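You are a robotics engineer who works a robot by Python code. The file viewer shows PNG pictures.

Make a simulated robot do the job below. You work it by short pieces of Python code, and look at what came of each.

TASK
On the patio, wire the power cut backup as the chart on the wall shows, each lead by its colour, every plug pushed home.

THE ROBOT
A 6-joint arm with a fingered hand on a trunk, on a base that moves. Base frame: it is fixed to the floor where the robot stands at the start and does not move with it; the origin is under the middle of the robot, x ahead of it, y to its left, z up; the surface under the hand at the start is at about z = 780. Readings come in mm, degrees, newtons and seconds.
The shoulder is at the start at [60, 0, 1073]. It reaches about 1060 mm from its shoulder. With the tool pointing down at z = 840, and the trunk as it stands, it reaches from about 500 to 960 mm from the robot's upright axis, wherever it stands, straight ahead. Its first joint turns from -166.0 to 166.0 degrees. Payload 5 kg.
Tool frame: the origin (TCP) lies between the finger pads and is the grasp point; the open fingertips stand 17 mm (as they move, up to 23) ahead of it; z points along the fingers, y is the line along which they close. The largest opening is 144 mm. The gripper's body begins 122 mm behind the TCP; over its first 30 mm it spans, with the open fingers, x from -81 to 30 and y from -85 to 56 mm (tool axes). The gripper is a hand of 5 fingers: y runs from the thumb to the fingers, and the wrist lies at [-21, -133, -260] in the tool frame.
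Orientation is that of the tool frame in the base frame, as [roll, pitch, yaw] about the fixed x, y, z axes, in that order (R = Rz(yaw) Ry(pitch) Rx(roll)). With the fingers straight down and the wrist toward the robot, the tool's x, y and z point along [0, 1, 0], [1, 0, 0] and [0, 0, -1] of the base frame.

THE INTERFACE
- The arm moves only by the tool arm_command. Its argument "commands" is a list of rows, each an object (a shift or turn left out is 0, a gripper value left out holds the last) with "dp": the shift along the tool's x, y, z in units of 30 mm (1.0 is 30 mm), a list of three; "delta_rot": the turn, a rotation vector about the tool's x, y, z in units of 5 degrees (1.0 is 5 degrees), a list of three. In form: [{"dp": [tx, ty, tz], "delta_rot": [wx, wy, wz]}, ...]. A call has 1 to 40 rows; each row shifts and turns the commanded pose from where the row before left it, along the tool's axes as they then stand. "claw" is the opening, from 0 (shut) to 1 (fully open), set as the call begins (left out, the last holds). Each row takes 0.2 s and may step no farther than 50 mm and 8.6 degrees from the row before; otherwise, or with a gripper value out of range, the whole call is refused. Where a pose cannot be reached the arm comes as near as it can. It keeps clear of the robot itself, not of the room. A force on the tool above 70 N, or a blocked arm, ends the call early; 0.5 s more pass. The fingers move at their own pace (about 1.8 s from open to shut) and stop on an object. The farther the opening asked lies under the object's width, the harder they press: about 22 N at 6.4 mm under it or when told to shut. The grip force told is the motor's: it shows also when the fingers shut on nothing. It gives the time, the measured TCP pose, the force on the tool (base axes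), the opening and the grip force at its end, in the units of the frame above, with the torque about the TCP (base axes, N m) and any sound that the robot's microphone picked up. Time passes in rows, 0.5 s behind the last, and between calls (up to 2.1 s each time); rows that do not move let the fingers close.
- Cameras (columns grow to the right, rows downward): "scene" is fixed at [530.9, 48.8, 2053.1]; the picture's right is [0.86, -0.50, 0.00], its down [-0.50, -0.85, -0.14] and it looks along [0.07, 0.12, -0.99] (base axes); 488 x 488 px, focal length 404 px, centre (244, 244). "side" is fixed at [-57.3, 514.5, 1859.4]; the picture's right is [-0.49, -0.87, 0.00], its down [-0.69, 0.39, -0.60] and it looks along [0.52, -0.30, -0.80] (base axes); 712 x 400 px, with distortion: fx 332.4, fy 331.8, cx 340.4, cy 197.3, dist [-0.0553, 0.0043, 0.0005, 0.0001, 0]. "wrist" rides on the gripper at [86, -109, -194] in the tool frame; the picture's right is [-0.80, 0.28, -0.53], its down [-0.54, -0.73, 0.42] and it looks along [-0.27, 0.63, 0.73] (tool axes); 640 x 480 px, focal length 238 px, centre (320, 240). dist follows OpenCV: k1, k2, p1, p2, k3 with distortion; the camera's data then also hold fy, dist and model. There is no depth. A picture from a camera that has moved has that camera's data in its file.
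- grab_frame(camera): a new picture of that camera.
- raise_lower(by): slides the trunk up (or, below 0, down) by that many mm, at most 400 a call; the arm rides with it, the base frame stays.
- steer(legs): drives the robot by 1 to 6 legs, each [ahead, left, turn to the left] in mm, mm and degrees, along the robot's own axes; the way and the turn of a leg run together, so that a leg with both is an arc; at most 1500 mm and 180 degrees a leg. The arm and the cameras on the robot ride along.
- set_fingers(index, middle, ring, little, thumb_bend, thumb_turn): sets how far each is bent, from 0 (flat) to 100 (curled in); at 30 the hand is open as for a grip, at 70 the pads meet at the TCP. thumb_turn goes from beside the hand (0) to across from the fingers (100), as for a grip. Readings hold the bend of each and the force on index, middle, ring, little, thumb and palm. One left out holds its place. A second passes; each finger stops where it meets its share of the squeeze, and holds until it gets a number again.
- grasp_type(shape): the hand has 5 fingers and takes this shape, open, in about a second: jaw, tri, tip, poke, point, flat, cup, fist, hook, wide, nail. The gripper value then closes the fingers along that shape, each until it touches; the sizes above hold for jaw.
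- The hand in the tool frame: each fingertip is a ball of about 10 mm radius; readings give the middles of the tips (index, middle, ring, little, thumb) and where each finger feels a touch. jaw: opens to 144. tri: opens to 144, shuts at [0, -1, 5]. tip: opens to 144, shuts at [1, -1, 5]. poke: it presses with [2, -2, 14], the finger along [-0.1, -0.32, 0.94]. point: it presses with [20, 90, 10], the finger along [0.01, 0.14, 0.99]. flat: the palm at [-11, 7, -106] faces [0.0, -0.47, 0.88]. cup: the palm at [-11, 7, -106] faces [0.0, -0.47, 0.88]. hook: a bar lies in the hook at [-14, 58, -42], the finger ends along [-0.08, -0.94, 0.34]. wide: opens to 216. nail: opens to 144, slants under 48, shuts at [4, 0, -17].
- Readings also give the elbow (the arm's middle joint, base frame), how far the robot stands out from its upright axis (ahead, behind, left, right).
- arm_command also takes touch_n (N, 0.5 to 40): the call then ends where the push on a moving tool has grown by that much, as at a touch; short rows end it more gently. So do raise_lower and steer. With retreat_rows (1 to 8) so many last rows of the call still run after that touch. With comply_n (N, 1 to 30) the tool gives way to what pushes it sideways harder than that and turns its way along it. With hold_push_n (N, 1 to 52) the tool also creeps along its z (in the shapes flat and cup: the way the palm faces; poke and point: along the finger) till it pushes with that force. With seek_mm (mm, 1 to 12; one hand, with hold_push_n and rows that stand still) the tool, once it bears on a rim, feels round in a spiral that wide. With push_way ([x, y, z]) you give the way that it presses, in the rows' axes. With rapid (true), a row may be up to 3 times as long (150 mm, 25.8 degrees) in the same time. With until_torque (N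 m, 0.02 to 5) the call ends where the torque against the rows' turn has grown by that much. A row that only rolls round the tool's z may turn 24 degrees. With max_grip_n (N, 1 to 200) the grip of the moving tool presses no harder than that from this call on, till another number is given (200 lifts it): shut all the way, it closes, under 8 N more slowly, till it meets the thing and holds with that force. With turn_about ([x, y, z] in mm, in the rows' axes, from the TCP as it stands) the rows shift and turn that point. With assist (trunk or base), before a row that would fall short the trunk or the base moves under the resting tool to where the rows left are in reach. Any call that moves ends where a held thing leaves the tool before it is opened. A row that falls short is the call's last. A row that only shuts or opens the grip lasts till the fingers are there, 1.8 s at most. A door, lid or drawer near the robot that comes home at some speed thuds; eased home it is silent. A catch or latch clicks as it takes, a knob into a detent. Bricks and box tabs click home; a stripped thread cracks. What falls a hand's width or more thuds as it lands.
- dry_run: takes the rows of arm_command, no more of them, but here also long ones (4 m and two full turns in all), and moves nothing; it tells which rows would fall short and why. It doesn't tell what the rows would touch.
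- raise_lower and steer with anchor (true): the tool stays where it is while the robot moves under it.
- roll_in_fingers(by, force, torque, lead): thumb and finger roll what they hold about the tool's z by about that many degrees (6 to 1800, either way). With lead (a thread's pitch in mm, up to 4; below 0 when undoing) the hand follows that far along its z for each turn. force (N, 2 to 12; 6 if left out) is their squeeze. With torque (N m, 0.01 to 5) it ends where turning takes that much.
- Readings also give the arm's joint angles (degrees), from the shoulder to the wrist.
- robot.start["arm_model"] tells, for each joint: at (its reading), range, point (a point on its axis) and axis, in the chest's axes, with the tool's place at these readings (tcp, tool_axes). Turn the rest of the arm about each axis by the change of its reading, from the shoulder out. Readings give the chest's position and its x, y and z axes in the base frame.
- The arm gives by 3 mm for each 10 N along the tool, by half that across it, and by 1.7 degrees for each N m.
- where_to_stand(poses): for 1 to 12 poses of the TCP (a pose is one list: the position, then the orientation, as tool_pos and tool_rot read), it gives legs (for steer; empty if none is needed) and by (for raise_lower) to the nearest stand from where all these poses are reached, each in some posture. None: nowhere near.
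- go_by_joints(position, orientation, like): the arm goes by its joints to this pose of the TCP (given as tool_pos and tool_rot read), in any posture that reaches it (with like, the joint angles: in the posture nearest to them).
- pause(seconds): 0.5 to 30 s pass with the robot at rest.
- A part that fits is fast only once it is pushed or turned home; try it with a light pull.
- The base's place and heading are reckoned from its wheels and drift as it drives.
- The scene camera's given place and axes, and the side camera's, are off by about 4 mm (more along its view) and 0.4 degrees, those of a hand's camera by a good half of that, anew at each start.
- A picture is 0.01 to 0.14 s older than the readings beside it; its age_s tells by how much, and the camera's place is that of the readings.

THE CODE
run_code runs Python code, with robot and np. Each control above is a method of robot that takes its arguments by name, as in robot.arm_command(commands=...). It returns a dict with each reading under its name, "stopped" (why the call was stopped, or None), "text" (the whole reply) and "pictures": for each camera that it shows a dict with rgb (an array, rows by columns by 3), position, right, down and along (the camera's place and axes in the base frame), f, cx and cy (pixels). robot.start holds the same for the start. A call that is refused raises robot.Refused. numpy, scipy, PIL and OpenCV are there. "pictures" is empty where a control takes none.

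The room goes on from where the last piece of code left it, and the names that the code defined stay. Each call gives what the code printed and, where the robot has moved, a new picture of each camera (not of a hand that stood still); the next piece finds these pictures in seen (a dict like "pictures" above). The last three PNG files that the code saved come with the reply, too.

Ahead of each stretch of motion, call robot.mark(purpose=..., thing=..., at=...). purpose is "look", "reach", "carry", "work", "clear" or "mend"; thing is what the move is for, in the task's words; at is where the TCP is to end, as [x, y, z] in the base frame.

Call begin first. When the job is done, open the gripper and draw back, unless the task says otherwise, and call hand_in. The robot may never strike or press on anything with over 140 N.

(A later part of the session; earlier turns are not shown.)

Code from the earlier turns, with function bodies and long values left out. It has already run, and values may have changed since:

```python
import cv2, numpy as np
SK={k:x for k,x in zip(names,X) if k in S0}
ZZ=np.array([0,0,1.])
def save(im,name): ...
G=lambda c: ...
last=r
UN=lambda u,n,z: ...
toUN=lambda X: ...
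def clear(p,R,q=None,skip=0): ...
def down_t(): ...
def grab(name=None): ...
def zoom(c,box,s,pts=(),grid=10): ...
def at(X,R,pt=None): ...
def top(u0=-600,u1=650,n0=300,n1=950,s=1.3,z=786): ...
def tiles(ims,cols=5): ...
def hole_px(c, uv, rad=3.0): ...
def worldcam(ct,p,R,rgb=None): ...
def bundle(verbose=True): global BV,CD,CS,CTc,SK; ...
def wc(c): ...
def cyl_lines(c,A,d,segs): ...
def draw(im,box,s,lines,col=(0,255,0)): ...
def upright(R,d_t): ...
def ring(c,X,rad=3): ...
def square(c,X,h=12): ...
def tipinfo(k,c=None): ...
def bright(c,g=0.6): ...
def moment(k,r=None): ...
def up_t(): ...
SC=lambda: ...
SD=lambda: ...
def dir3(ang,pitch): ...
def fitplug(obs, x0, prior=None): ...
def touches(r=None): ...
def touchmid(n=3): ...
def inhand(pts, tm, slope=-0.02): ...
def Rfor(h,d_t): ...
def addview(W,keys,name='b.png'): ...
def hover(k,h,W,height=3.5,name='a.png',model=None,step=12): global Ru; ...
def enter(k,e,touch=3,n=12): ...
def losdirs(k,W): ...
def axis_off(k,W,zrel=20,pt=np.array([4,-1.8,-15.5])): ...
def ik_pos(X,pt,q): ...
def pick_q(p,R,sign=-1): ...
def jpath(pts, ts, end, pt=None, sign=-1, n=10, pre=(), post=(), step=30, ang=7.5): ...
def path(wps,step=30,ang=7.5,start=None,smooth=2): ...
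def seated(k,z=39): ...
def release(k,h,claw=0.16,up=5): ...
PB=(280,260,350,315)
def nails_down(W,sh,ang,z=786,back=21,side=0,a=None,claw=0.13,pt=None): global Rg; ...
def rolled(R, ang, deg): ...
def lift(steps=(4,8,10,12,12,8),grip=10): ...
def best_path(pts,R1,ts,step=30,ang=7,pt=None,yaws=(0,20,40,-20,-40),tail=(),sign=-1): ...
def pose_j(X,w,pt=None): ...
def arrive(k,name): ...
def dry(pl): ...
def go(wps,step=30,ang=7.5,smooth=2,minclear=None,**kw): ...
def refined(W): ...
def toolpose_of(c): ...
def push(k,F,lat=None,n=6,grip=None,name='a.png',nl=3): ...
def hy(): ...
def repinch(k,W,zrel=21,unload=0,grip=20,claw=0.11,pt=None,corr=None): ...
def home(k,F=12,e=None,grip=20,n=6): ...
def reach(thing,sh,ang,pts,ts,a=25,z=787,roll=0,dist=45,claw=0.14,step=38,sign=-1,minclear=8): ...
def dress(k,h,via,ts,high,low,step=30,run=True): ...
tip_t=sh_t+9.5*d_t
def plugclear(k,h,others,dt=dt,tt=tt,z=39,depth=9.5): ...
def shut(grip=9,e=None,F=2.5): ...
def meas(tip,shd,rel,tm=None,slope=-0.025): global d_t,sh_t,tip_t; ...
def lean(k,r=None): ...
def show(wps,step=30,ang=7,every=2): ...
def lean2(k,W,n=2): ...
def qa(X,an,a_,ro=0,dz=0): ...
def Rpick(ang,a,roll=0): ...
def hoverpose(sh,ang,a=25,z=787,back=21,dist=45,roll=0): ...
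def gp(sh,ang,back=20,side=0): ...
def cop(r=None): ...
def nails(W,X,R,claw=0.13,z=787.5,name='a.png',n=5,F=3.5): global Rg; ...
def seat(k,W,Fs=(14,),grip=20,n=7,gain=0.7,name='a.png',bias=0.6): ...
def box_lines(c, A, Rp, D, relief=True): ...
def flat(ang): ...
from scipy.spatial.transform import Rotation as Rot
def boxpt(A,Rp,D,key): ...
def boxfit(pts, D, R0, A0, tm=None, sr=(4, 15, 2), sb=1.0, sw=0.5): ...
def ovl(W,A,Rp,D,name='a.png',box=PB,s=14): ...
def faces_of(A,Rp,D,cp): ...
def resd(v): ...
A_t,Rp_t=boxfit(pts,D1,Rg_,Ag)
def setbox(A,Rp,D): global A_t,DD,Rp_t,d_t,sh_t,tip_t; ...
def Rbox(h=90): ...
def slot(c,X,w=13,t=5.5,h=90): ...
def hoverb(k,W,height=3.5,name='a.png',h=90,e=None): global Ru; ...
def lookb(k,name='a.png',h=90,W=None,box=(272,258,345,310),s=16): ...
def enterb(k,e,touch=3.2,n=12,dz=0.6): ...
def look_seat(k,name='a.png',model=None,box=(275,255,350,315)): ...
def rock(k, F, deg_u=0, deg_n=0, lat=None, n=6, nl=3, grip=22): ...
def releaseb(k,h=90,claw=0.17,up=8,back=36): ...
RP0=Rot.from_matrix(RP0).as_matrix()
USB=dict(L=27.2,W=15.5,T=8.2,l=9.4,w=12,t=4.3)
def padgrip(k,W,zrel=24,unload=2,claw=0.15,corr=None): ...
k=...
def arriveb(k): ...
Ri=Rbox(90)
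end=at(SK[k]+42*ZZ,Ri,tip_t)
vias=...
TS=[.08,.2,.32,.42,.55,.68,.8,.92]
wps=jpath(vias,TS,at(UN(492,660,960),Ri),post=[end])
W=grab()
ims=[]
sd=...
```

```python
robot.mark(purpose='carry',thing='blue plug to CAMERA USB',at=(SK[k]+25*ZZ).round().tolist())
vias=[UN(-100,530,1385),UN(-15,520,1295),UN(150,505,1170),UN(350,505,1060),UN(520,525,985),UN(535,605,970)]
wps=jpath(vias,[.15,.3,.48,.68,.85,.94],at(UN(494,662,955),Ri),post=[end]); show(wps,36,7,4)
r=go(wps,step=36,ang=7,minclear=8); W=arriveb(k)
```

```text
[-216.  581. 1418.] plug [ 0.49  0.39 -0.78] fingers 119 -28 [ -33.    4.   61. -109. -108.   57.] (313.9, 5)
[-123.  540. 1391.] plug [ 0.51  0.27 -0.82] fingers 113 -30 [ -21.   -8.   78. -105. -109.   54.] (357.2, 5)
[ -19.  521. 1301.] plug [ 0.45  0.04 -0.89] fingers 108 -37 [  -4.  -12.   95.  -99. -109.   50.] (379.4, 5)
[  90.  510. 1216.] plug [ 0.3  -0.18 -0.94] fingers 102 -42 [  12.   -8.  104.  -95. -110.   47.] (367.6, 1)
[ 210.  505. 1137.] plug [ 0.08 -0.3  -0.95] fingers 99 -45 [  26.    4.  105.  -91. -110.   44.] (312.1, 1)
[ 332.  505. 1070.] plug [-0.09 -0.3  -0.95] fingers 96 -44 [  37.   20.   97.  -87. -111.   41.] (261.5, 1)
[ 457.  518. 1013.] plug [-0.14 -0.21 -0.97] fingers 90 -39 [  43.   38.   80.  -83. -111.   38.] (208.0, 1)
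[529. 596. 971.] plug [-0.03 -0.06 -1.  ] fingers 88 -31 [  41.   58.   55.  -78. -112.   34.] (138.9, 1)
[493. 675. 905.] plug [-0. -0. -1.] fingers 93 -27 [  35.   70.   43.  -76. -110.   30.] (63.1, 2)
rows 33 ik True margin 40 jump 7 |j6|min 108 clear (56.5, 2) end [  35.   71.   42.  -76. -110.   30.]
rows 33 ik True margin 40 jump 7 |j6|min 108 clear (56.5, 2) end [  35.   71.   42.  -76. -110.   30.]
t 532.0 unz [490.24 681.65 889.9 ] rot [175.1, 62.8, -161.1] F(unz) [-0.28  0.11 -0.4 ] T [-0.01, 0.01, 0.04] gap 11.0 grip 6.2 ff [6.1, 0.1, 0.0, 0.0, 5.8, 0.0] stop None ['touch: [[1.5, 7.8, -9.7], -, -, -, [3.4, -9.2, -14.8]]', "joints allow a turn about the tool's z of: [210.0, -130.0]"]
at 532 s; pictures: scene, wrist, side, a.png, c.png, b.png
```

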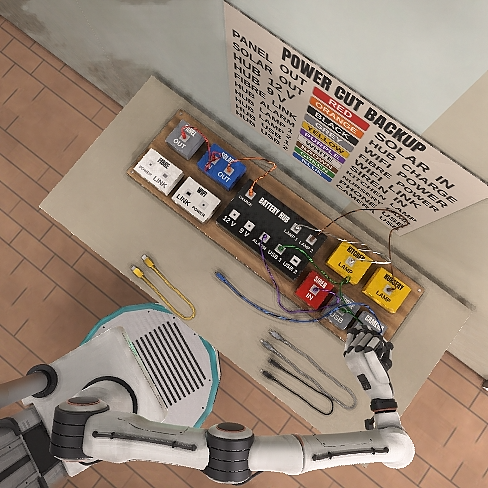

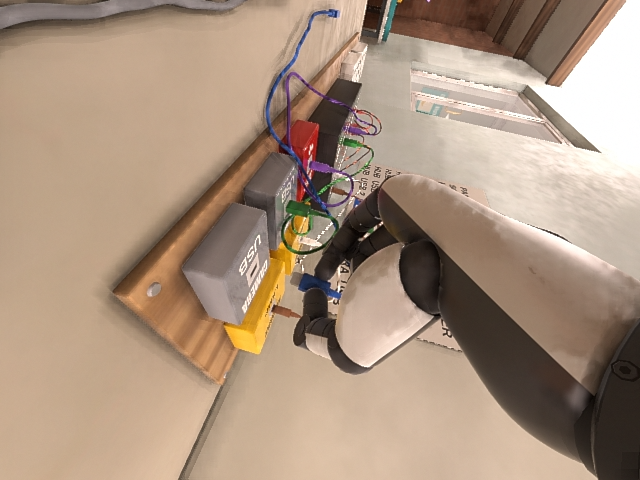

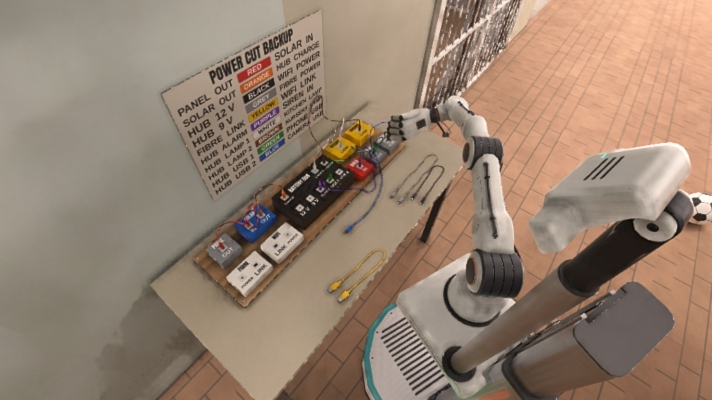

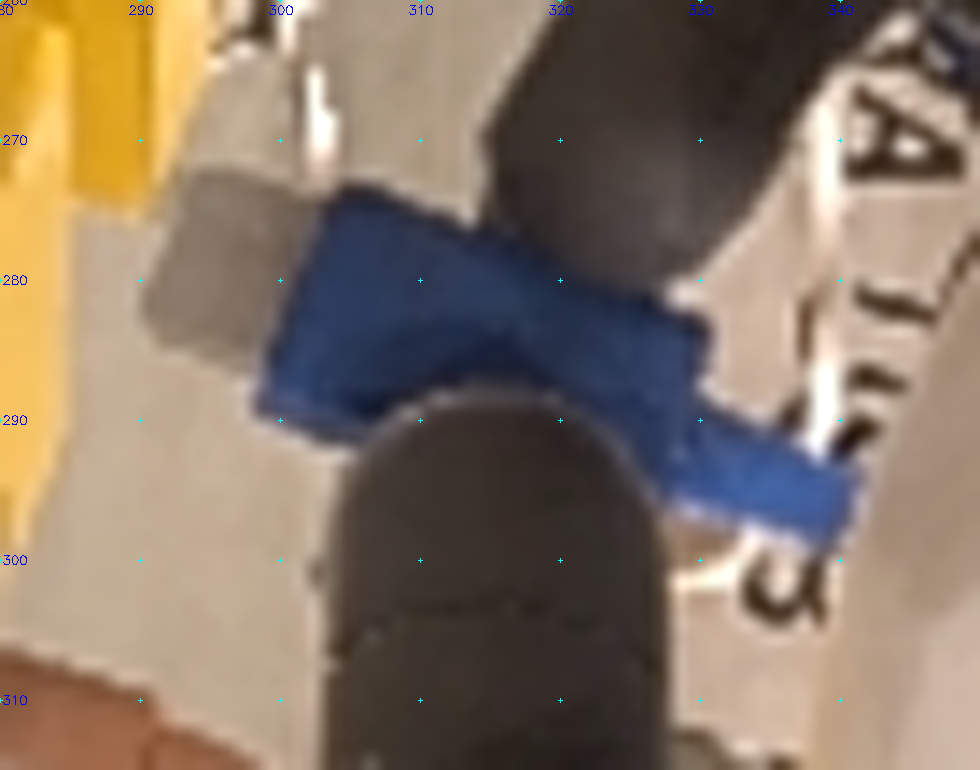

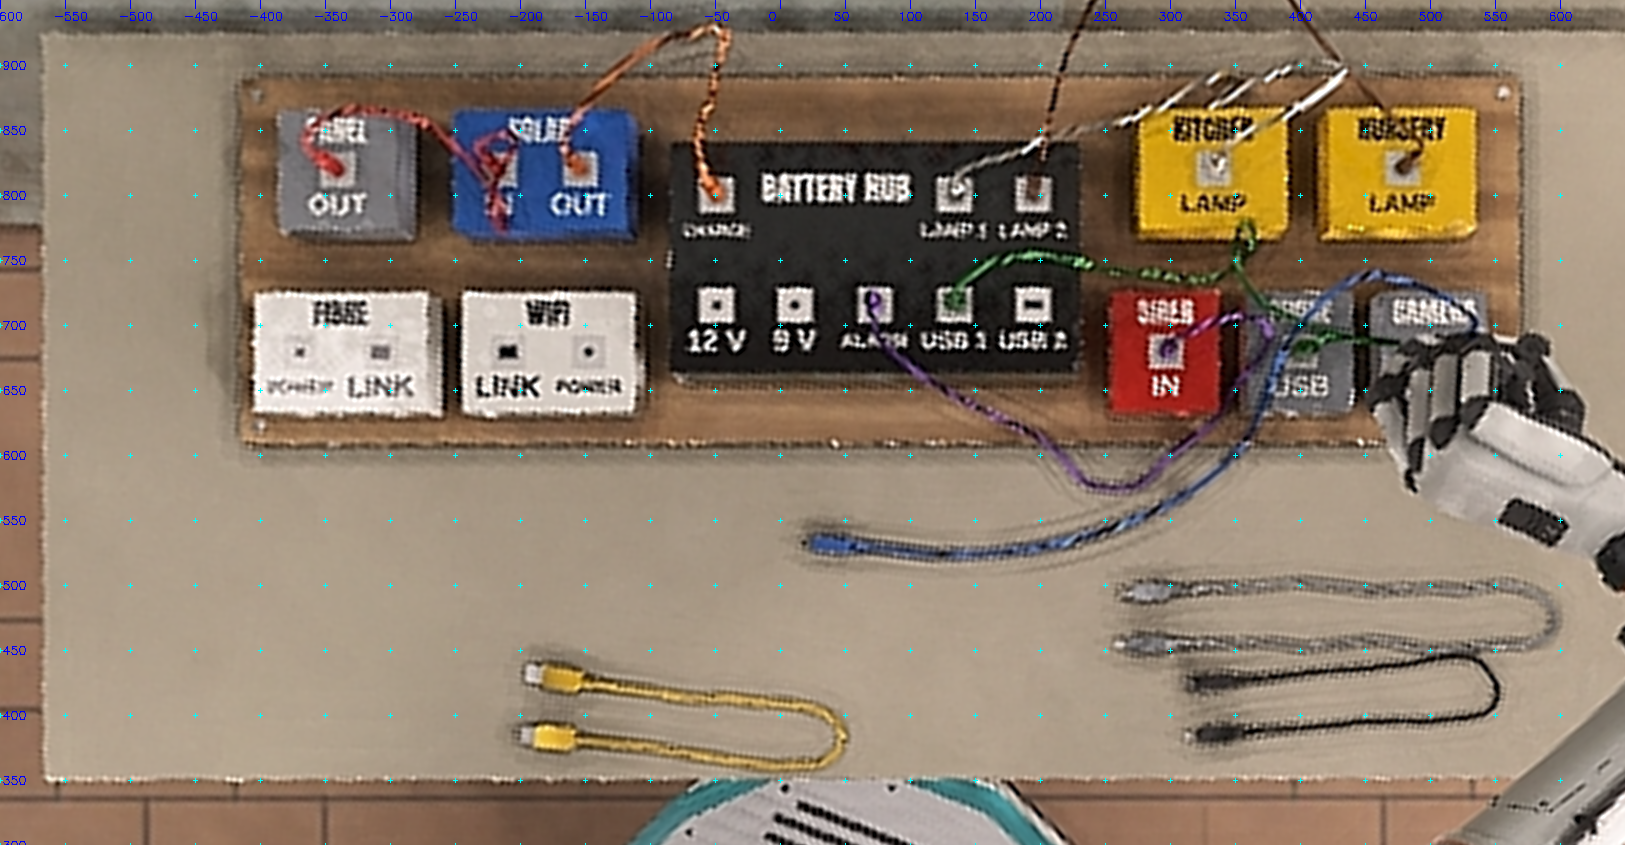

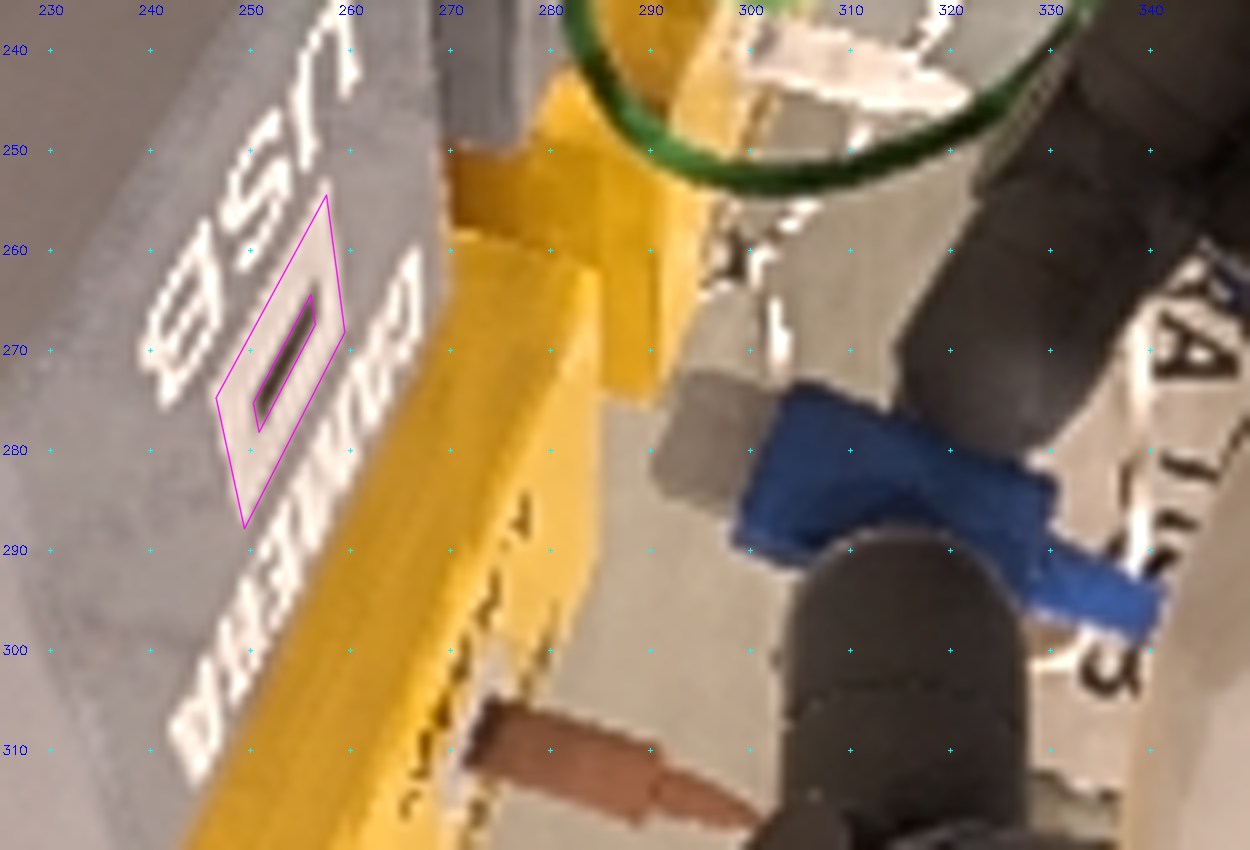

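```python
def avgW(n=8):
    W=grab(); W['rgb']=np.mean([G('wrist')['rgb'].astype(float) for i in range(n)],0).round().astype(np.uint8); return W
W=avgW(); im=zoom(W,(285,266,345,304),24); im=np.clip(255*(im/255.)**0.55*1.1,0,255).astype(np.uint8); save(im,'a.png')
print(last['fingertips'],last['text'][last['text'].find('touch'):][:80])
```

```text
[[3.6, 14.3, -16.0], [-12.3, -3.8, -83.9], [-35.5, -6.4, -93.1], [-52.2, -8.1, -100.2], [3.7, -17.4, -18.3]] touch: [[1.5, 7.8, -9.7], -, -, -, [3.4, -9.2, -14.8]]
joint angles: [34.6, 70.3
at 532 s; pictures: a.png
```

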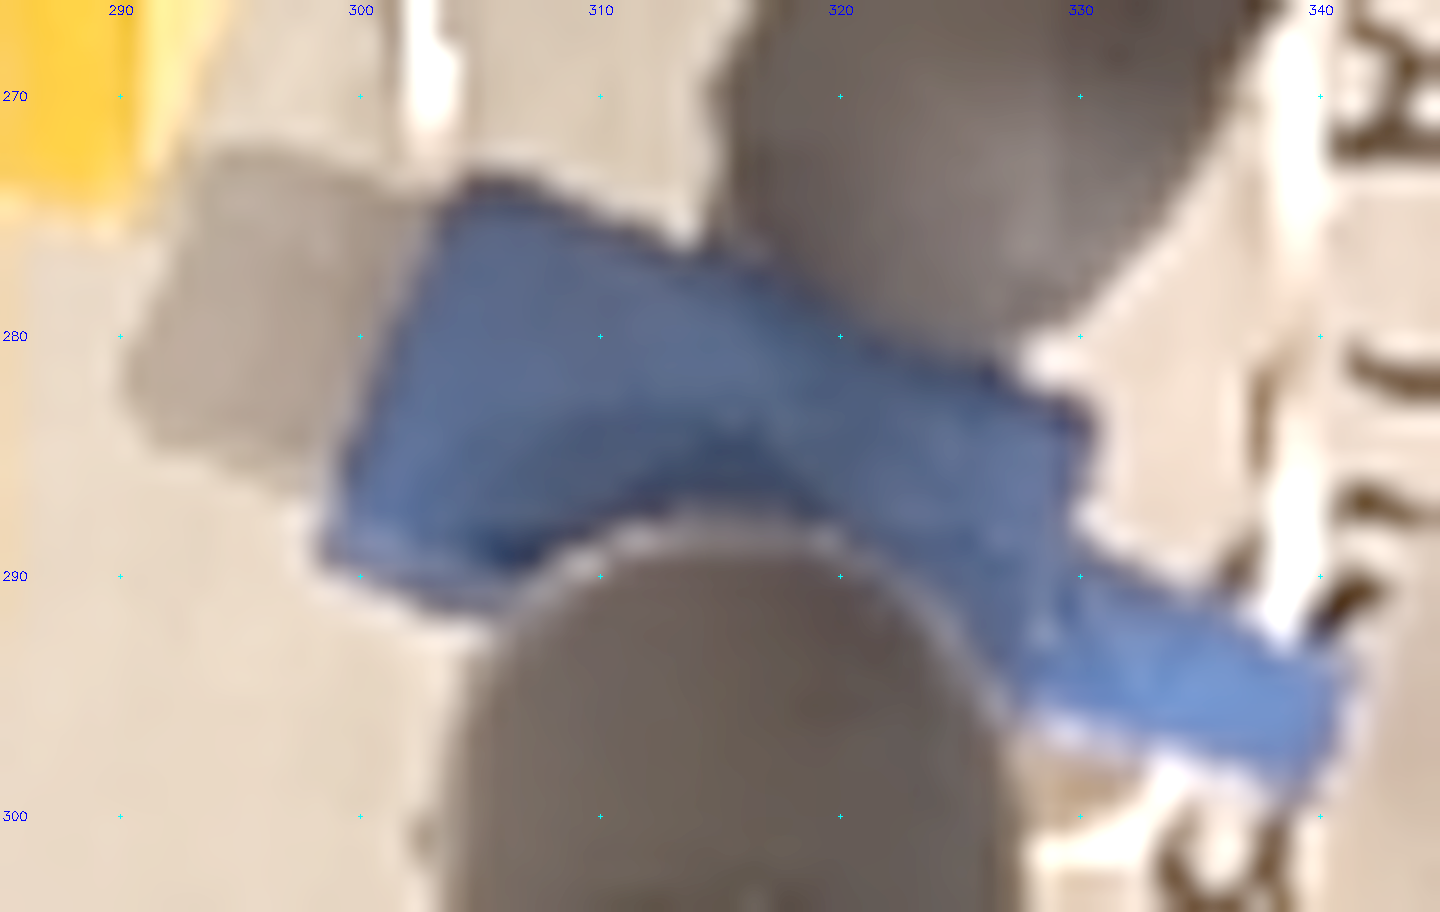

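```python
pts=[(('tip',-1,1),(294.0,271.7)),(('tip',1,-1),(289.7,283.6)),(('front',-1,1),(304.4,272.7)),(('front',1,1),(298.8,287.4)),(('front',1,-1),(297.9,289.6)),(('rear',-1,1),(331.0,282.3)),(('rel',0,0),(340.2,296.2))]
tm=touchmid(1); print(tm)
for sg in (1,-1):
    R0=RP0@Rot.from_rotvec([np.radians(9*sg),0,0]).as_matrix()
    A_,R_=boxfit(pts,USB,R0,A_t,sr=(5,6,2.5),sb=1.2)
    print('thumb top edge',boxpt(A_,R_,USB,('front',1,1))-18*R_[:,0],'index bottom edge',boxpt(A_,R_,USB,('front',-1,-1))-18*R_[:,0])
    if sg==1: keep=(A_,R_)
    else: keep2=(A_,R_)
ovl(W,*keep,USB,'a.png'); ovl(W,*keep2,USB,'b.png')
```

```text
[  2.45  -0.7  -12.25]
A [18.77 -0.7  -4.75] d [ 0.93 -0.    0.36] pitch 21.3 w [-0.02 -1.    0.03] drot [-13.99  -1.64   0.29] sig [0.37 0.51 0.9  2.62 1.9  1.21] grip in plug [-17.93   0.02   1.05] 
res [ 0.59 -0.73 -1.31  1.44  0.07 -0.66  0.07 -1.89 -0.49  1.51  1.04  0.71  0.08 -0.48  0.03  0.88 -2.8  -0.27  0.12]
thumb top edge [  3.37  -8.54 -14.87] index bottom edge [ 0.63  7.24 -7.72]
A [18.69 -0.44 -4.49] d [0.93 0.   0.37] pitch 21.9 w [-0.05 -0.99  0.14] drot [-2.3  -1.01 -0.37] sig [0.4  0.55 0.96 2.74 2.28 0.92] grip in plug [-17.96   0.03   1.15] 
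res [ 0.69 -1.14 -1.06  1.21  0.02 -0.8  -0.74 -0.35 -0.19  0.91  1.22  0.7   0.13 -0.64  0.06  0.96 -0.46 -0.17 -0.15]
thumb top edge [  3.11  -8.77 -13.92] index bottom edge [ 0.86  7.76 -8.5 ]
at 532 s; pictures: a.png, b.png
```

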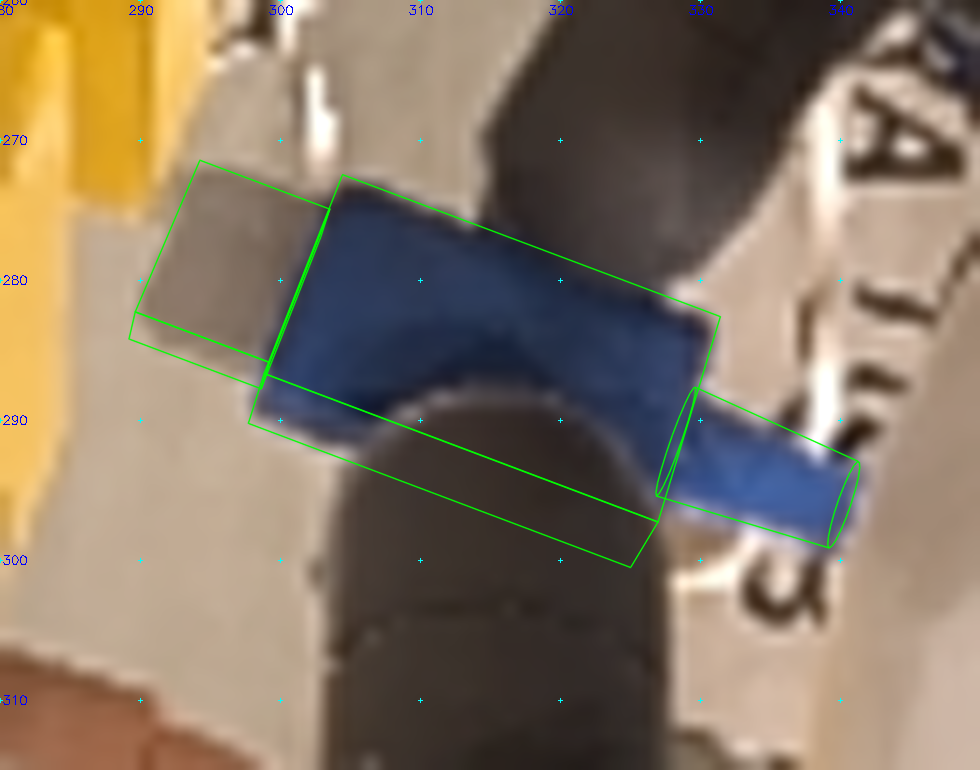

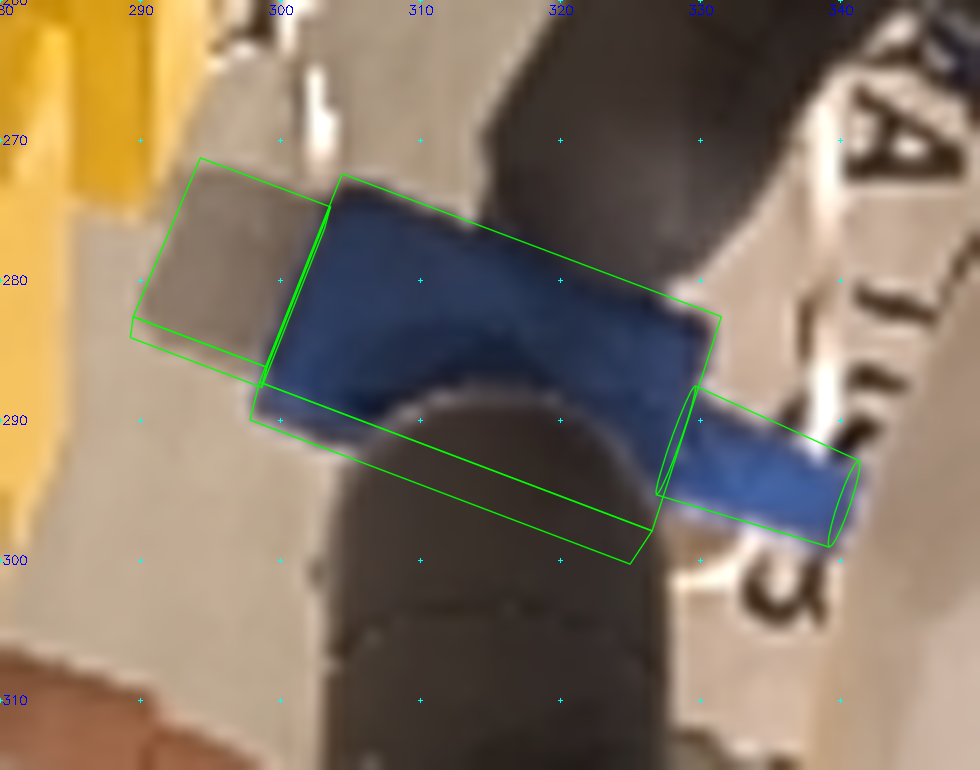

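```python
setbox(keep2[0]+np.array([0.1,0.1,-0.3]),keep2[1],USB)
R_=Rbox(90); print(toUN(R_[:,2]),pick_q(*at(SK[k]-9*ZZ,R_,tip_t)),clear(*at(SK[k]-9*ZZ,R_,tip_t),skip=2))
Wh=hoverb(k,W,4)
```

```text
[ 0.14  0.92 -0.37] [ 34.59  65.31   0.    63.32 -74.75 -91.75   3.9 ] (8.5, 2)
rows 5 ik True margin 42 jump 7 |j6|min 92 clear (20.6, 0) end [ 35.  64.  64. -75. -92.   5.]
t 533.5 unz [493.63 686.66 858.2 ] rot [-179.2, 68.3, -165.9] F(unz) [ 0.43 -0.28 -0.4 ] T [0.04, -0.03, -0.01] gap 10.2 grip 6.8 ff [6.0, 0.1, 0.0, 0.0, 5.2, 0.0] stop None ['touch: [[3.1, 8.3, -12.5], -, -, -, [3.7, -8.7, -14.0]]', "joints allow a turn about the tool's z of: [230.0, -120.0]"]
tip-hole [0.54 1.34 4.85] [ 0.  0. -1.] [1. 0. 0.]
at 534 s; pictures: scene, wrist, side, b.png, a.png
```

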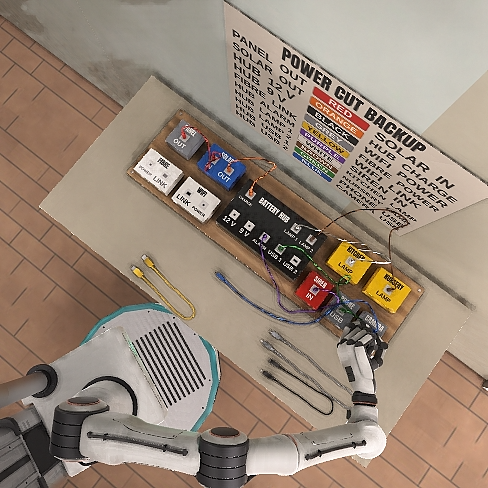

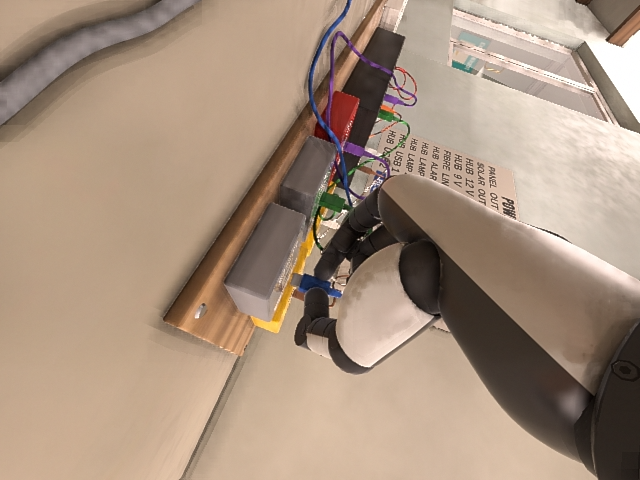

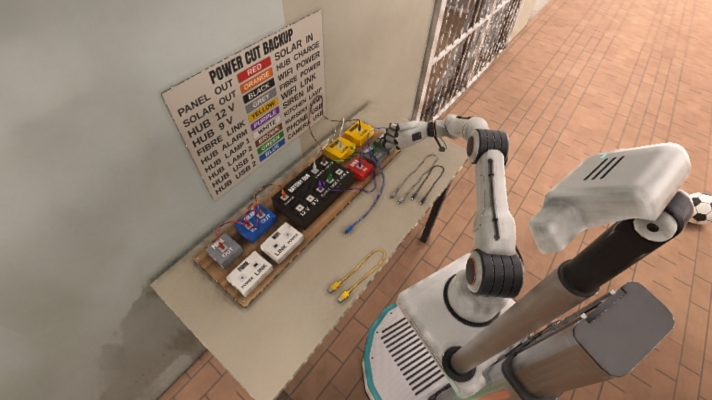

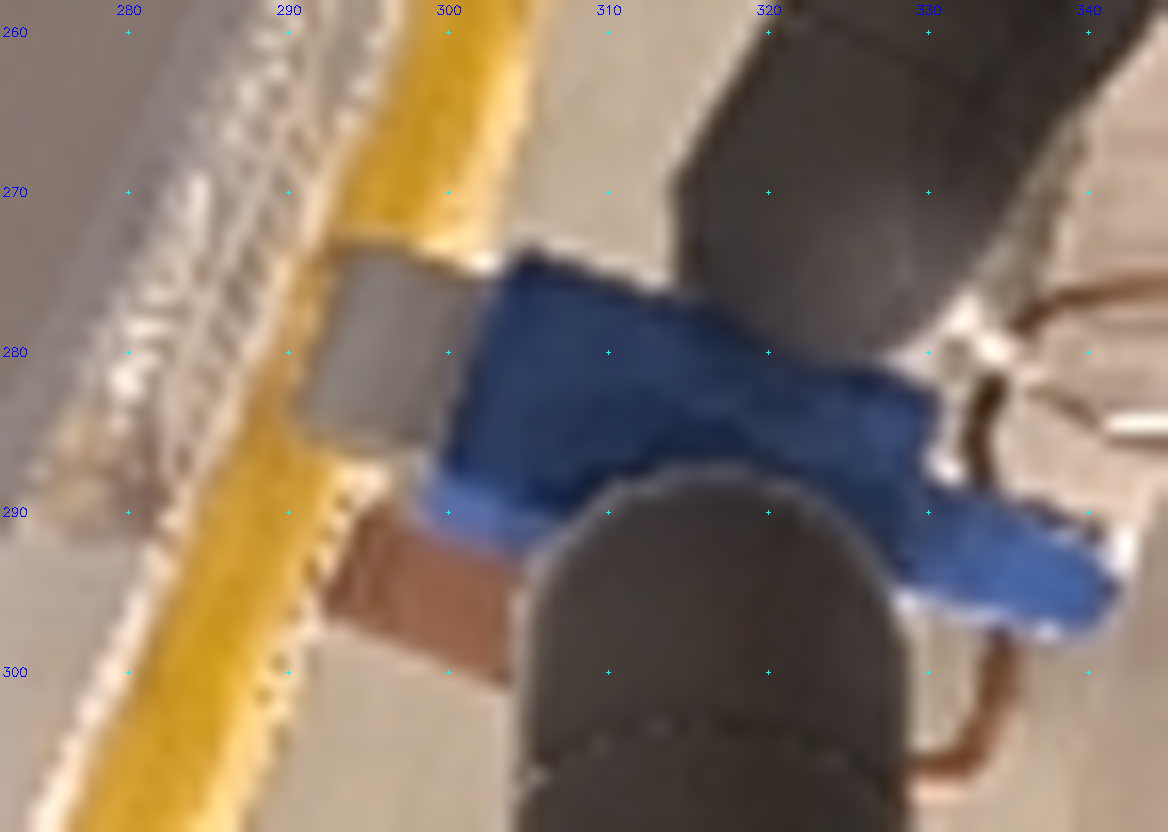

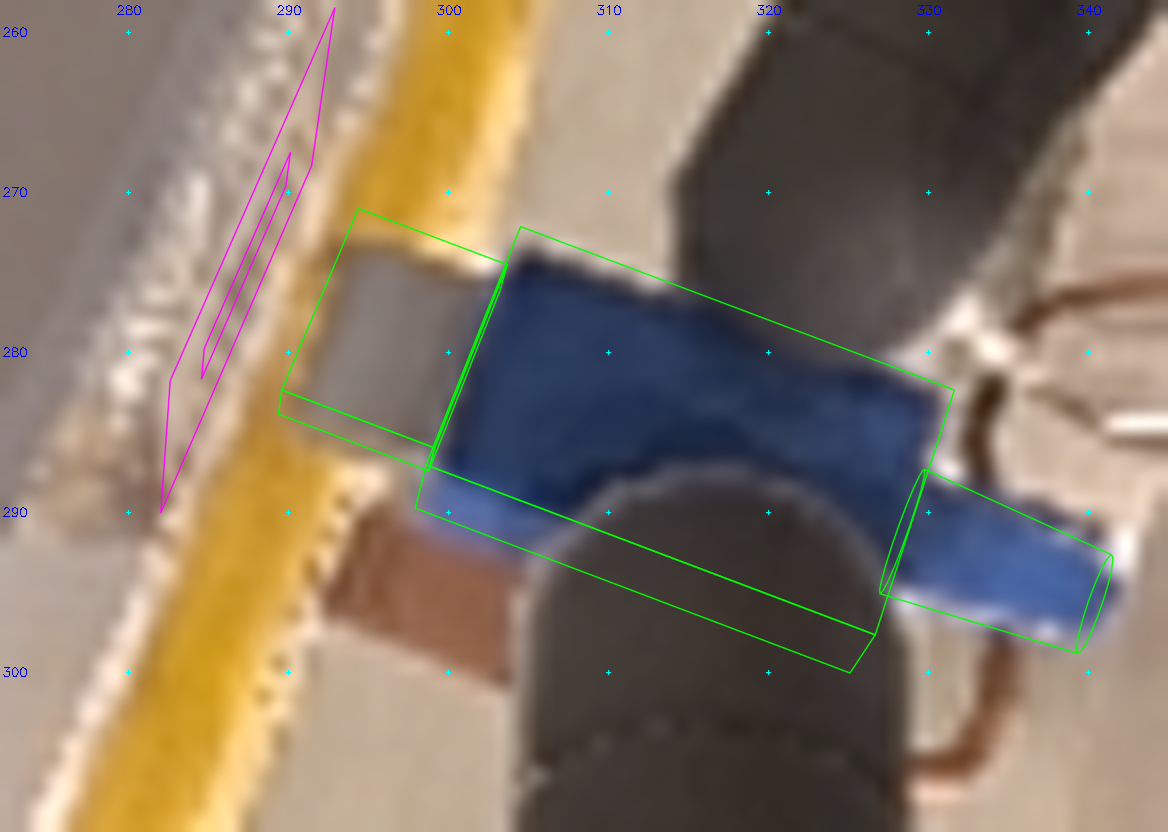

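```python
Wh=avgW()
pts=[(('tip',-1,1),(294.2,272.7)),(('tip',1,-1),(290.0,285.3)),(('front',-1,1),(304.3,273.2)),(('front',1,1),(299,287.4)),(('front',1,-1),(298.2,290.6)),(('rear',-1,1),(331.0,282.4)),(('rel',0,0),(340.8,295.5))]
setbox(*boxfit(pts,USB,RP0@Rot.from_rotvec([np.radians(-6),0,0]).as_matrix(),A_t,sr=(5,6,2.5),sb=2.0),USB); _=lookb(k,W=Wh,box=(278,262,345,302),s=20)
```

```text
A [17.64 -0.22 -2.91] d [ 0.91 -0.01  0.42] pitch 24.9 w [-0.02 -1.    0.04] drot [0.41 1.9  0.39] sig [0.41 0.55 0.97 2.64 2.17 1.03] grip in plug [-17.27  -0.08   3.39] 
res [ 0.19 -0.54 -0.99 -0.08  0.04 -0.15 -0.43 -0.1   0.13  0.92  1.22 -0.2  -0.06 -0.14 -0.16  1.69  0.08  0.32  0.16]
tip-hole [0.9  3.97 5.24] [ 0.02  0.05 -1.  ] [ 1.   -0.1   0.01]
at 534 s; pictures: b.png, a.png
```

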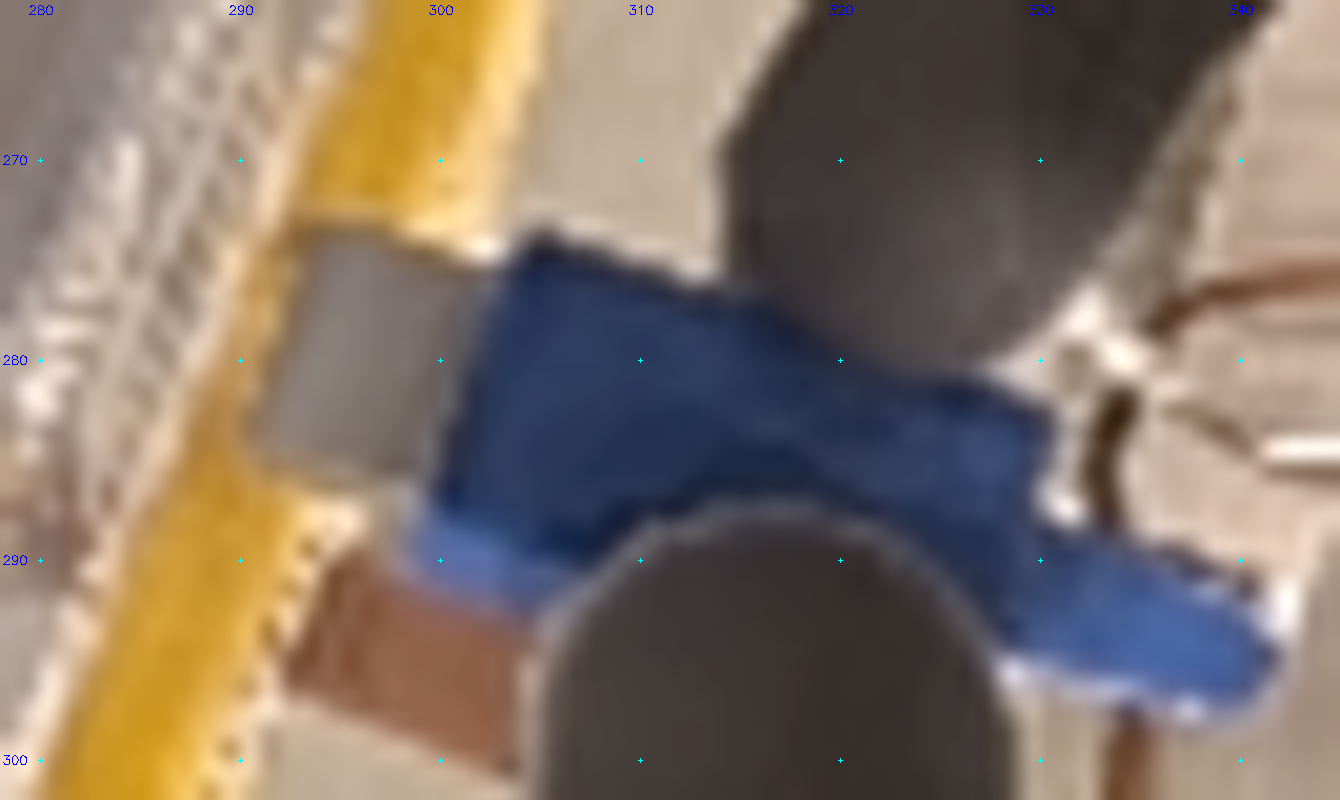

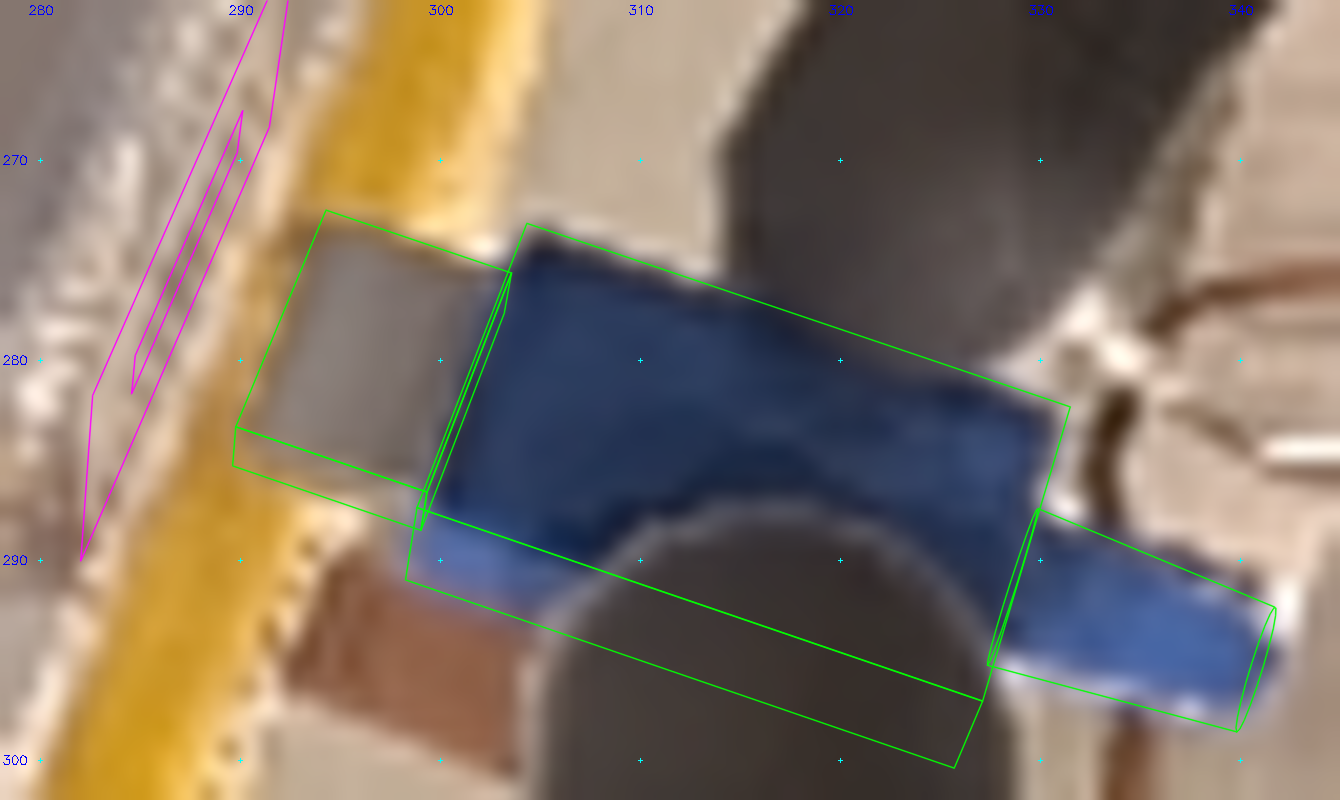

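```python
Wh=hoverb(k,Wh,2.2,e=UN(0.1,0.4,0))
```

```text
rows 4 ik True margin 49 jump 4 |j6|min 92 clear (18.9, 0) end [ 35.  69.  53. -78. -99.  15.]
t 534.8 unz [490.42 685.35 852.6 ] rot [178.9, 64.8, -162.1] F(unz) [0.61 0.73 0.  ] T [-0.04, -0.03, -0.03] gap 10.4 grip 6.5 ff [6.7, 0.0, 0.0, 0.0, 6.1, 0.0] stop None ['touch: [[1.7, 8.5, -12.4], -, -, -, [3.2, -8.7, -14.5]]', "joints allow a turn about the tool's z of: [360.0, -140.0]"]
tip-hole [-1.26  0.46  1.29] [-0.   -0.01 -1.  ] [ 1. -0. -0.]
at 535 s; pictures: scene, wrist, side, b.png, a.png
```

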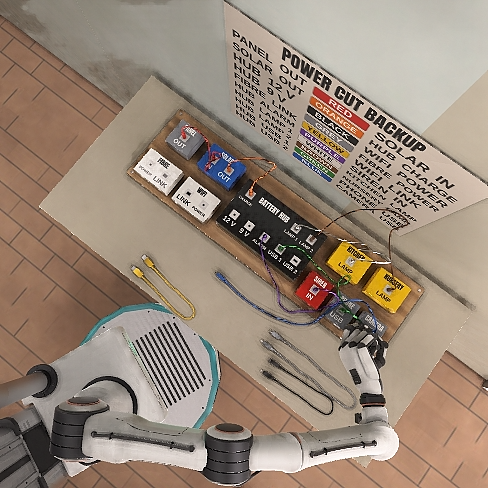

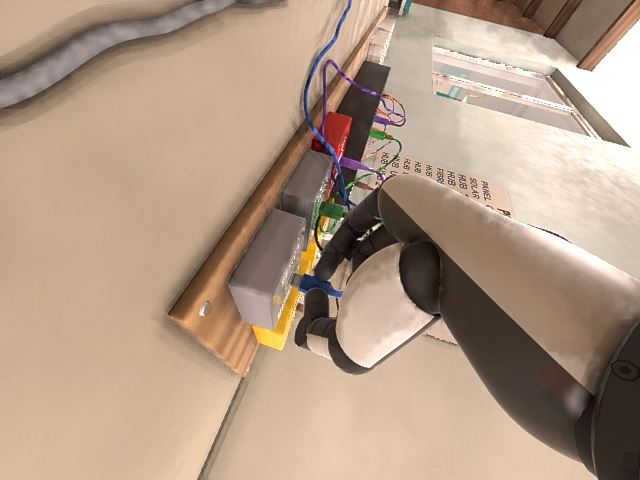

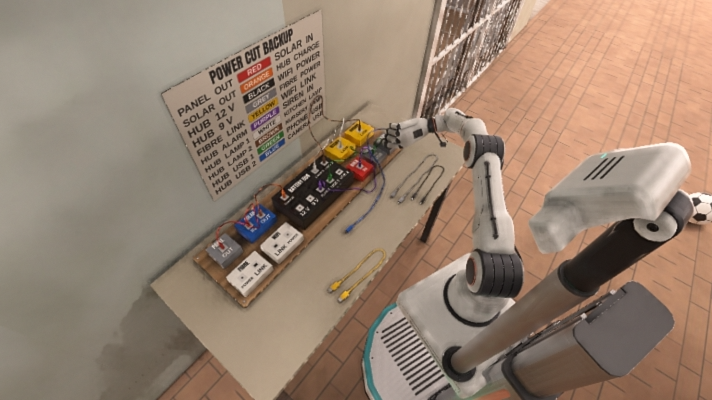

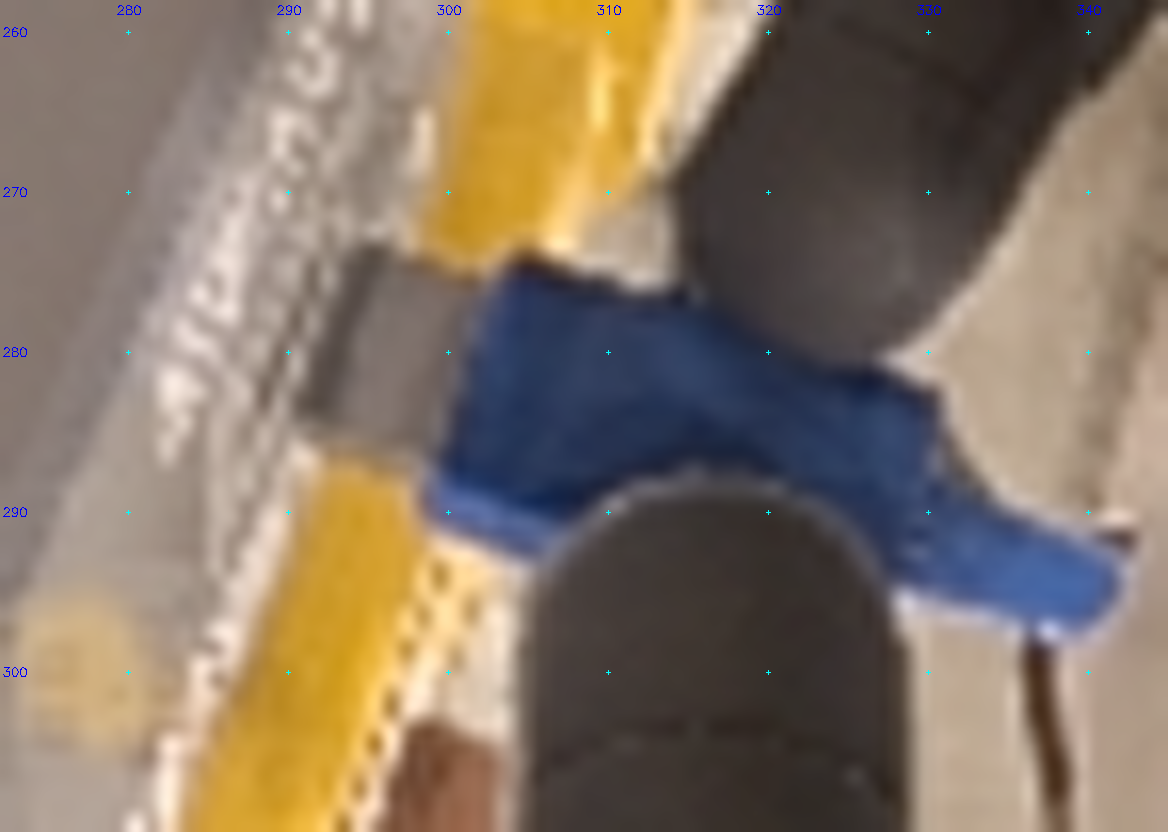

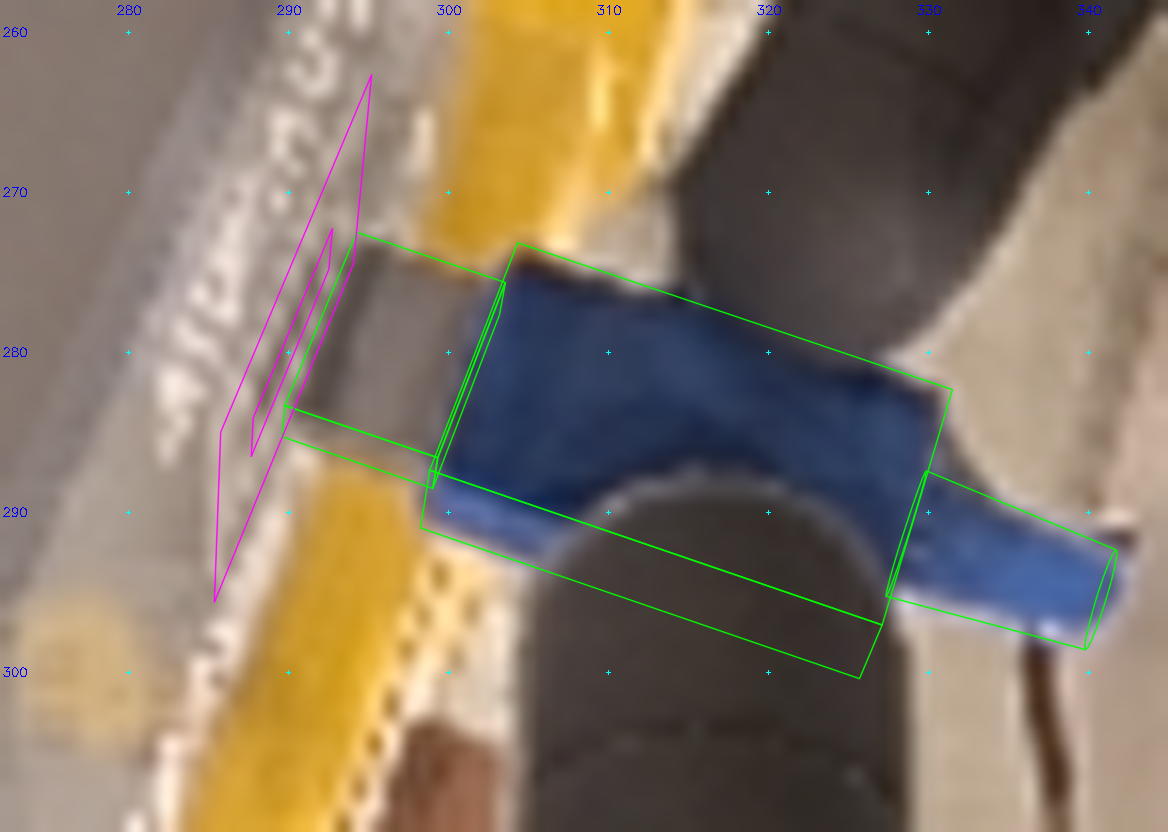

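```python
W=enterb(k,UN(1.0,-0.2,0),dz=0.4)
```

```text
t 536.9 unz [492.5  684.63 850.8 ] rot [178.7, 64.9, -162.2] F(unz) [-0.04  0.45  0.  ] T [0.03, -0.01, 0.01] gap 9.6 grip 9.2 ff [8.6, 0.0, 0.0, 0.0, 7.8, 0.0] stop stopped in row 8: the force on the tool changed by as much as was asked; the commanded pose now lies on the row's line, as far along as the tool got ['touch: [[2.1, 8.2, -10.9], -, -, -, [2.3, -7.6, -14.1]]', "joints allow a turn about the tool's z of: [360.0, -140.0]", "stopped in row 8: the force on the tool changed by as much as was asked; the commanded pose now lies on the row's line, as far along as the tool got"]
tip-hole [ 0.68  0.26 -0.83] [-0. -0. -1.] [ 1. -0. -0.]
at 537 s; pictures: scene, wrist, side, b.png, a.png
```

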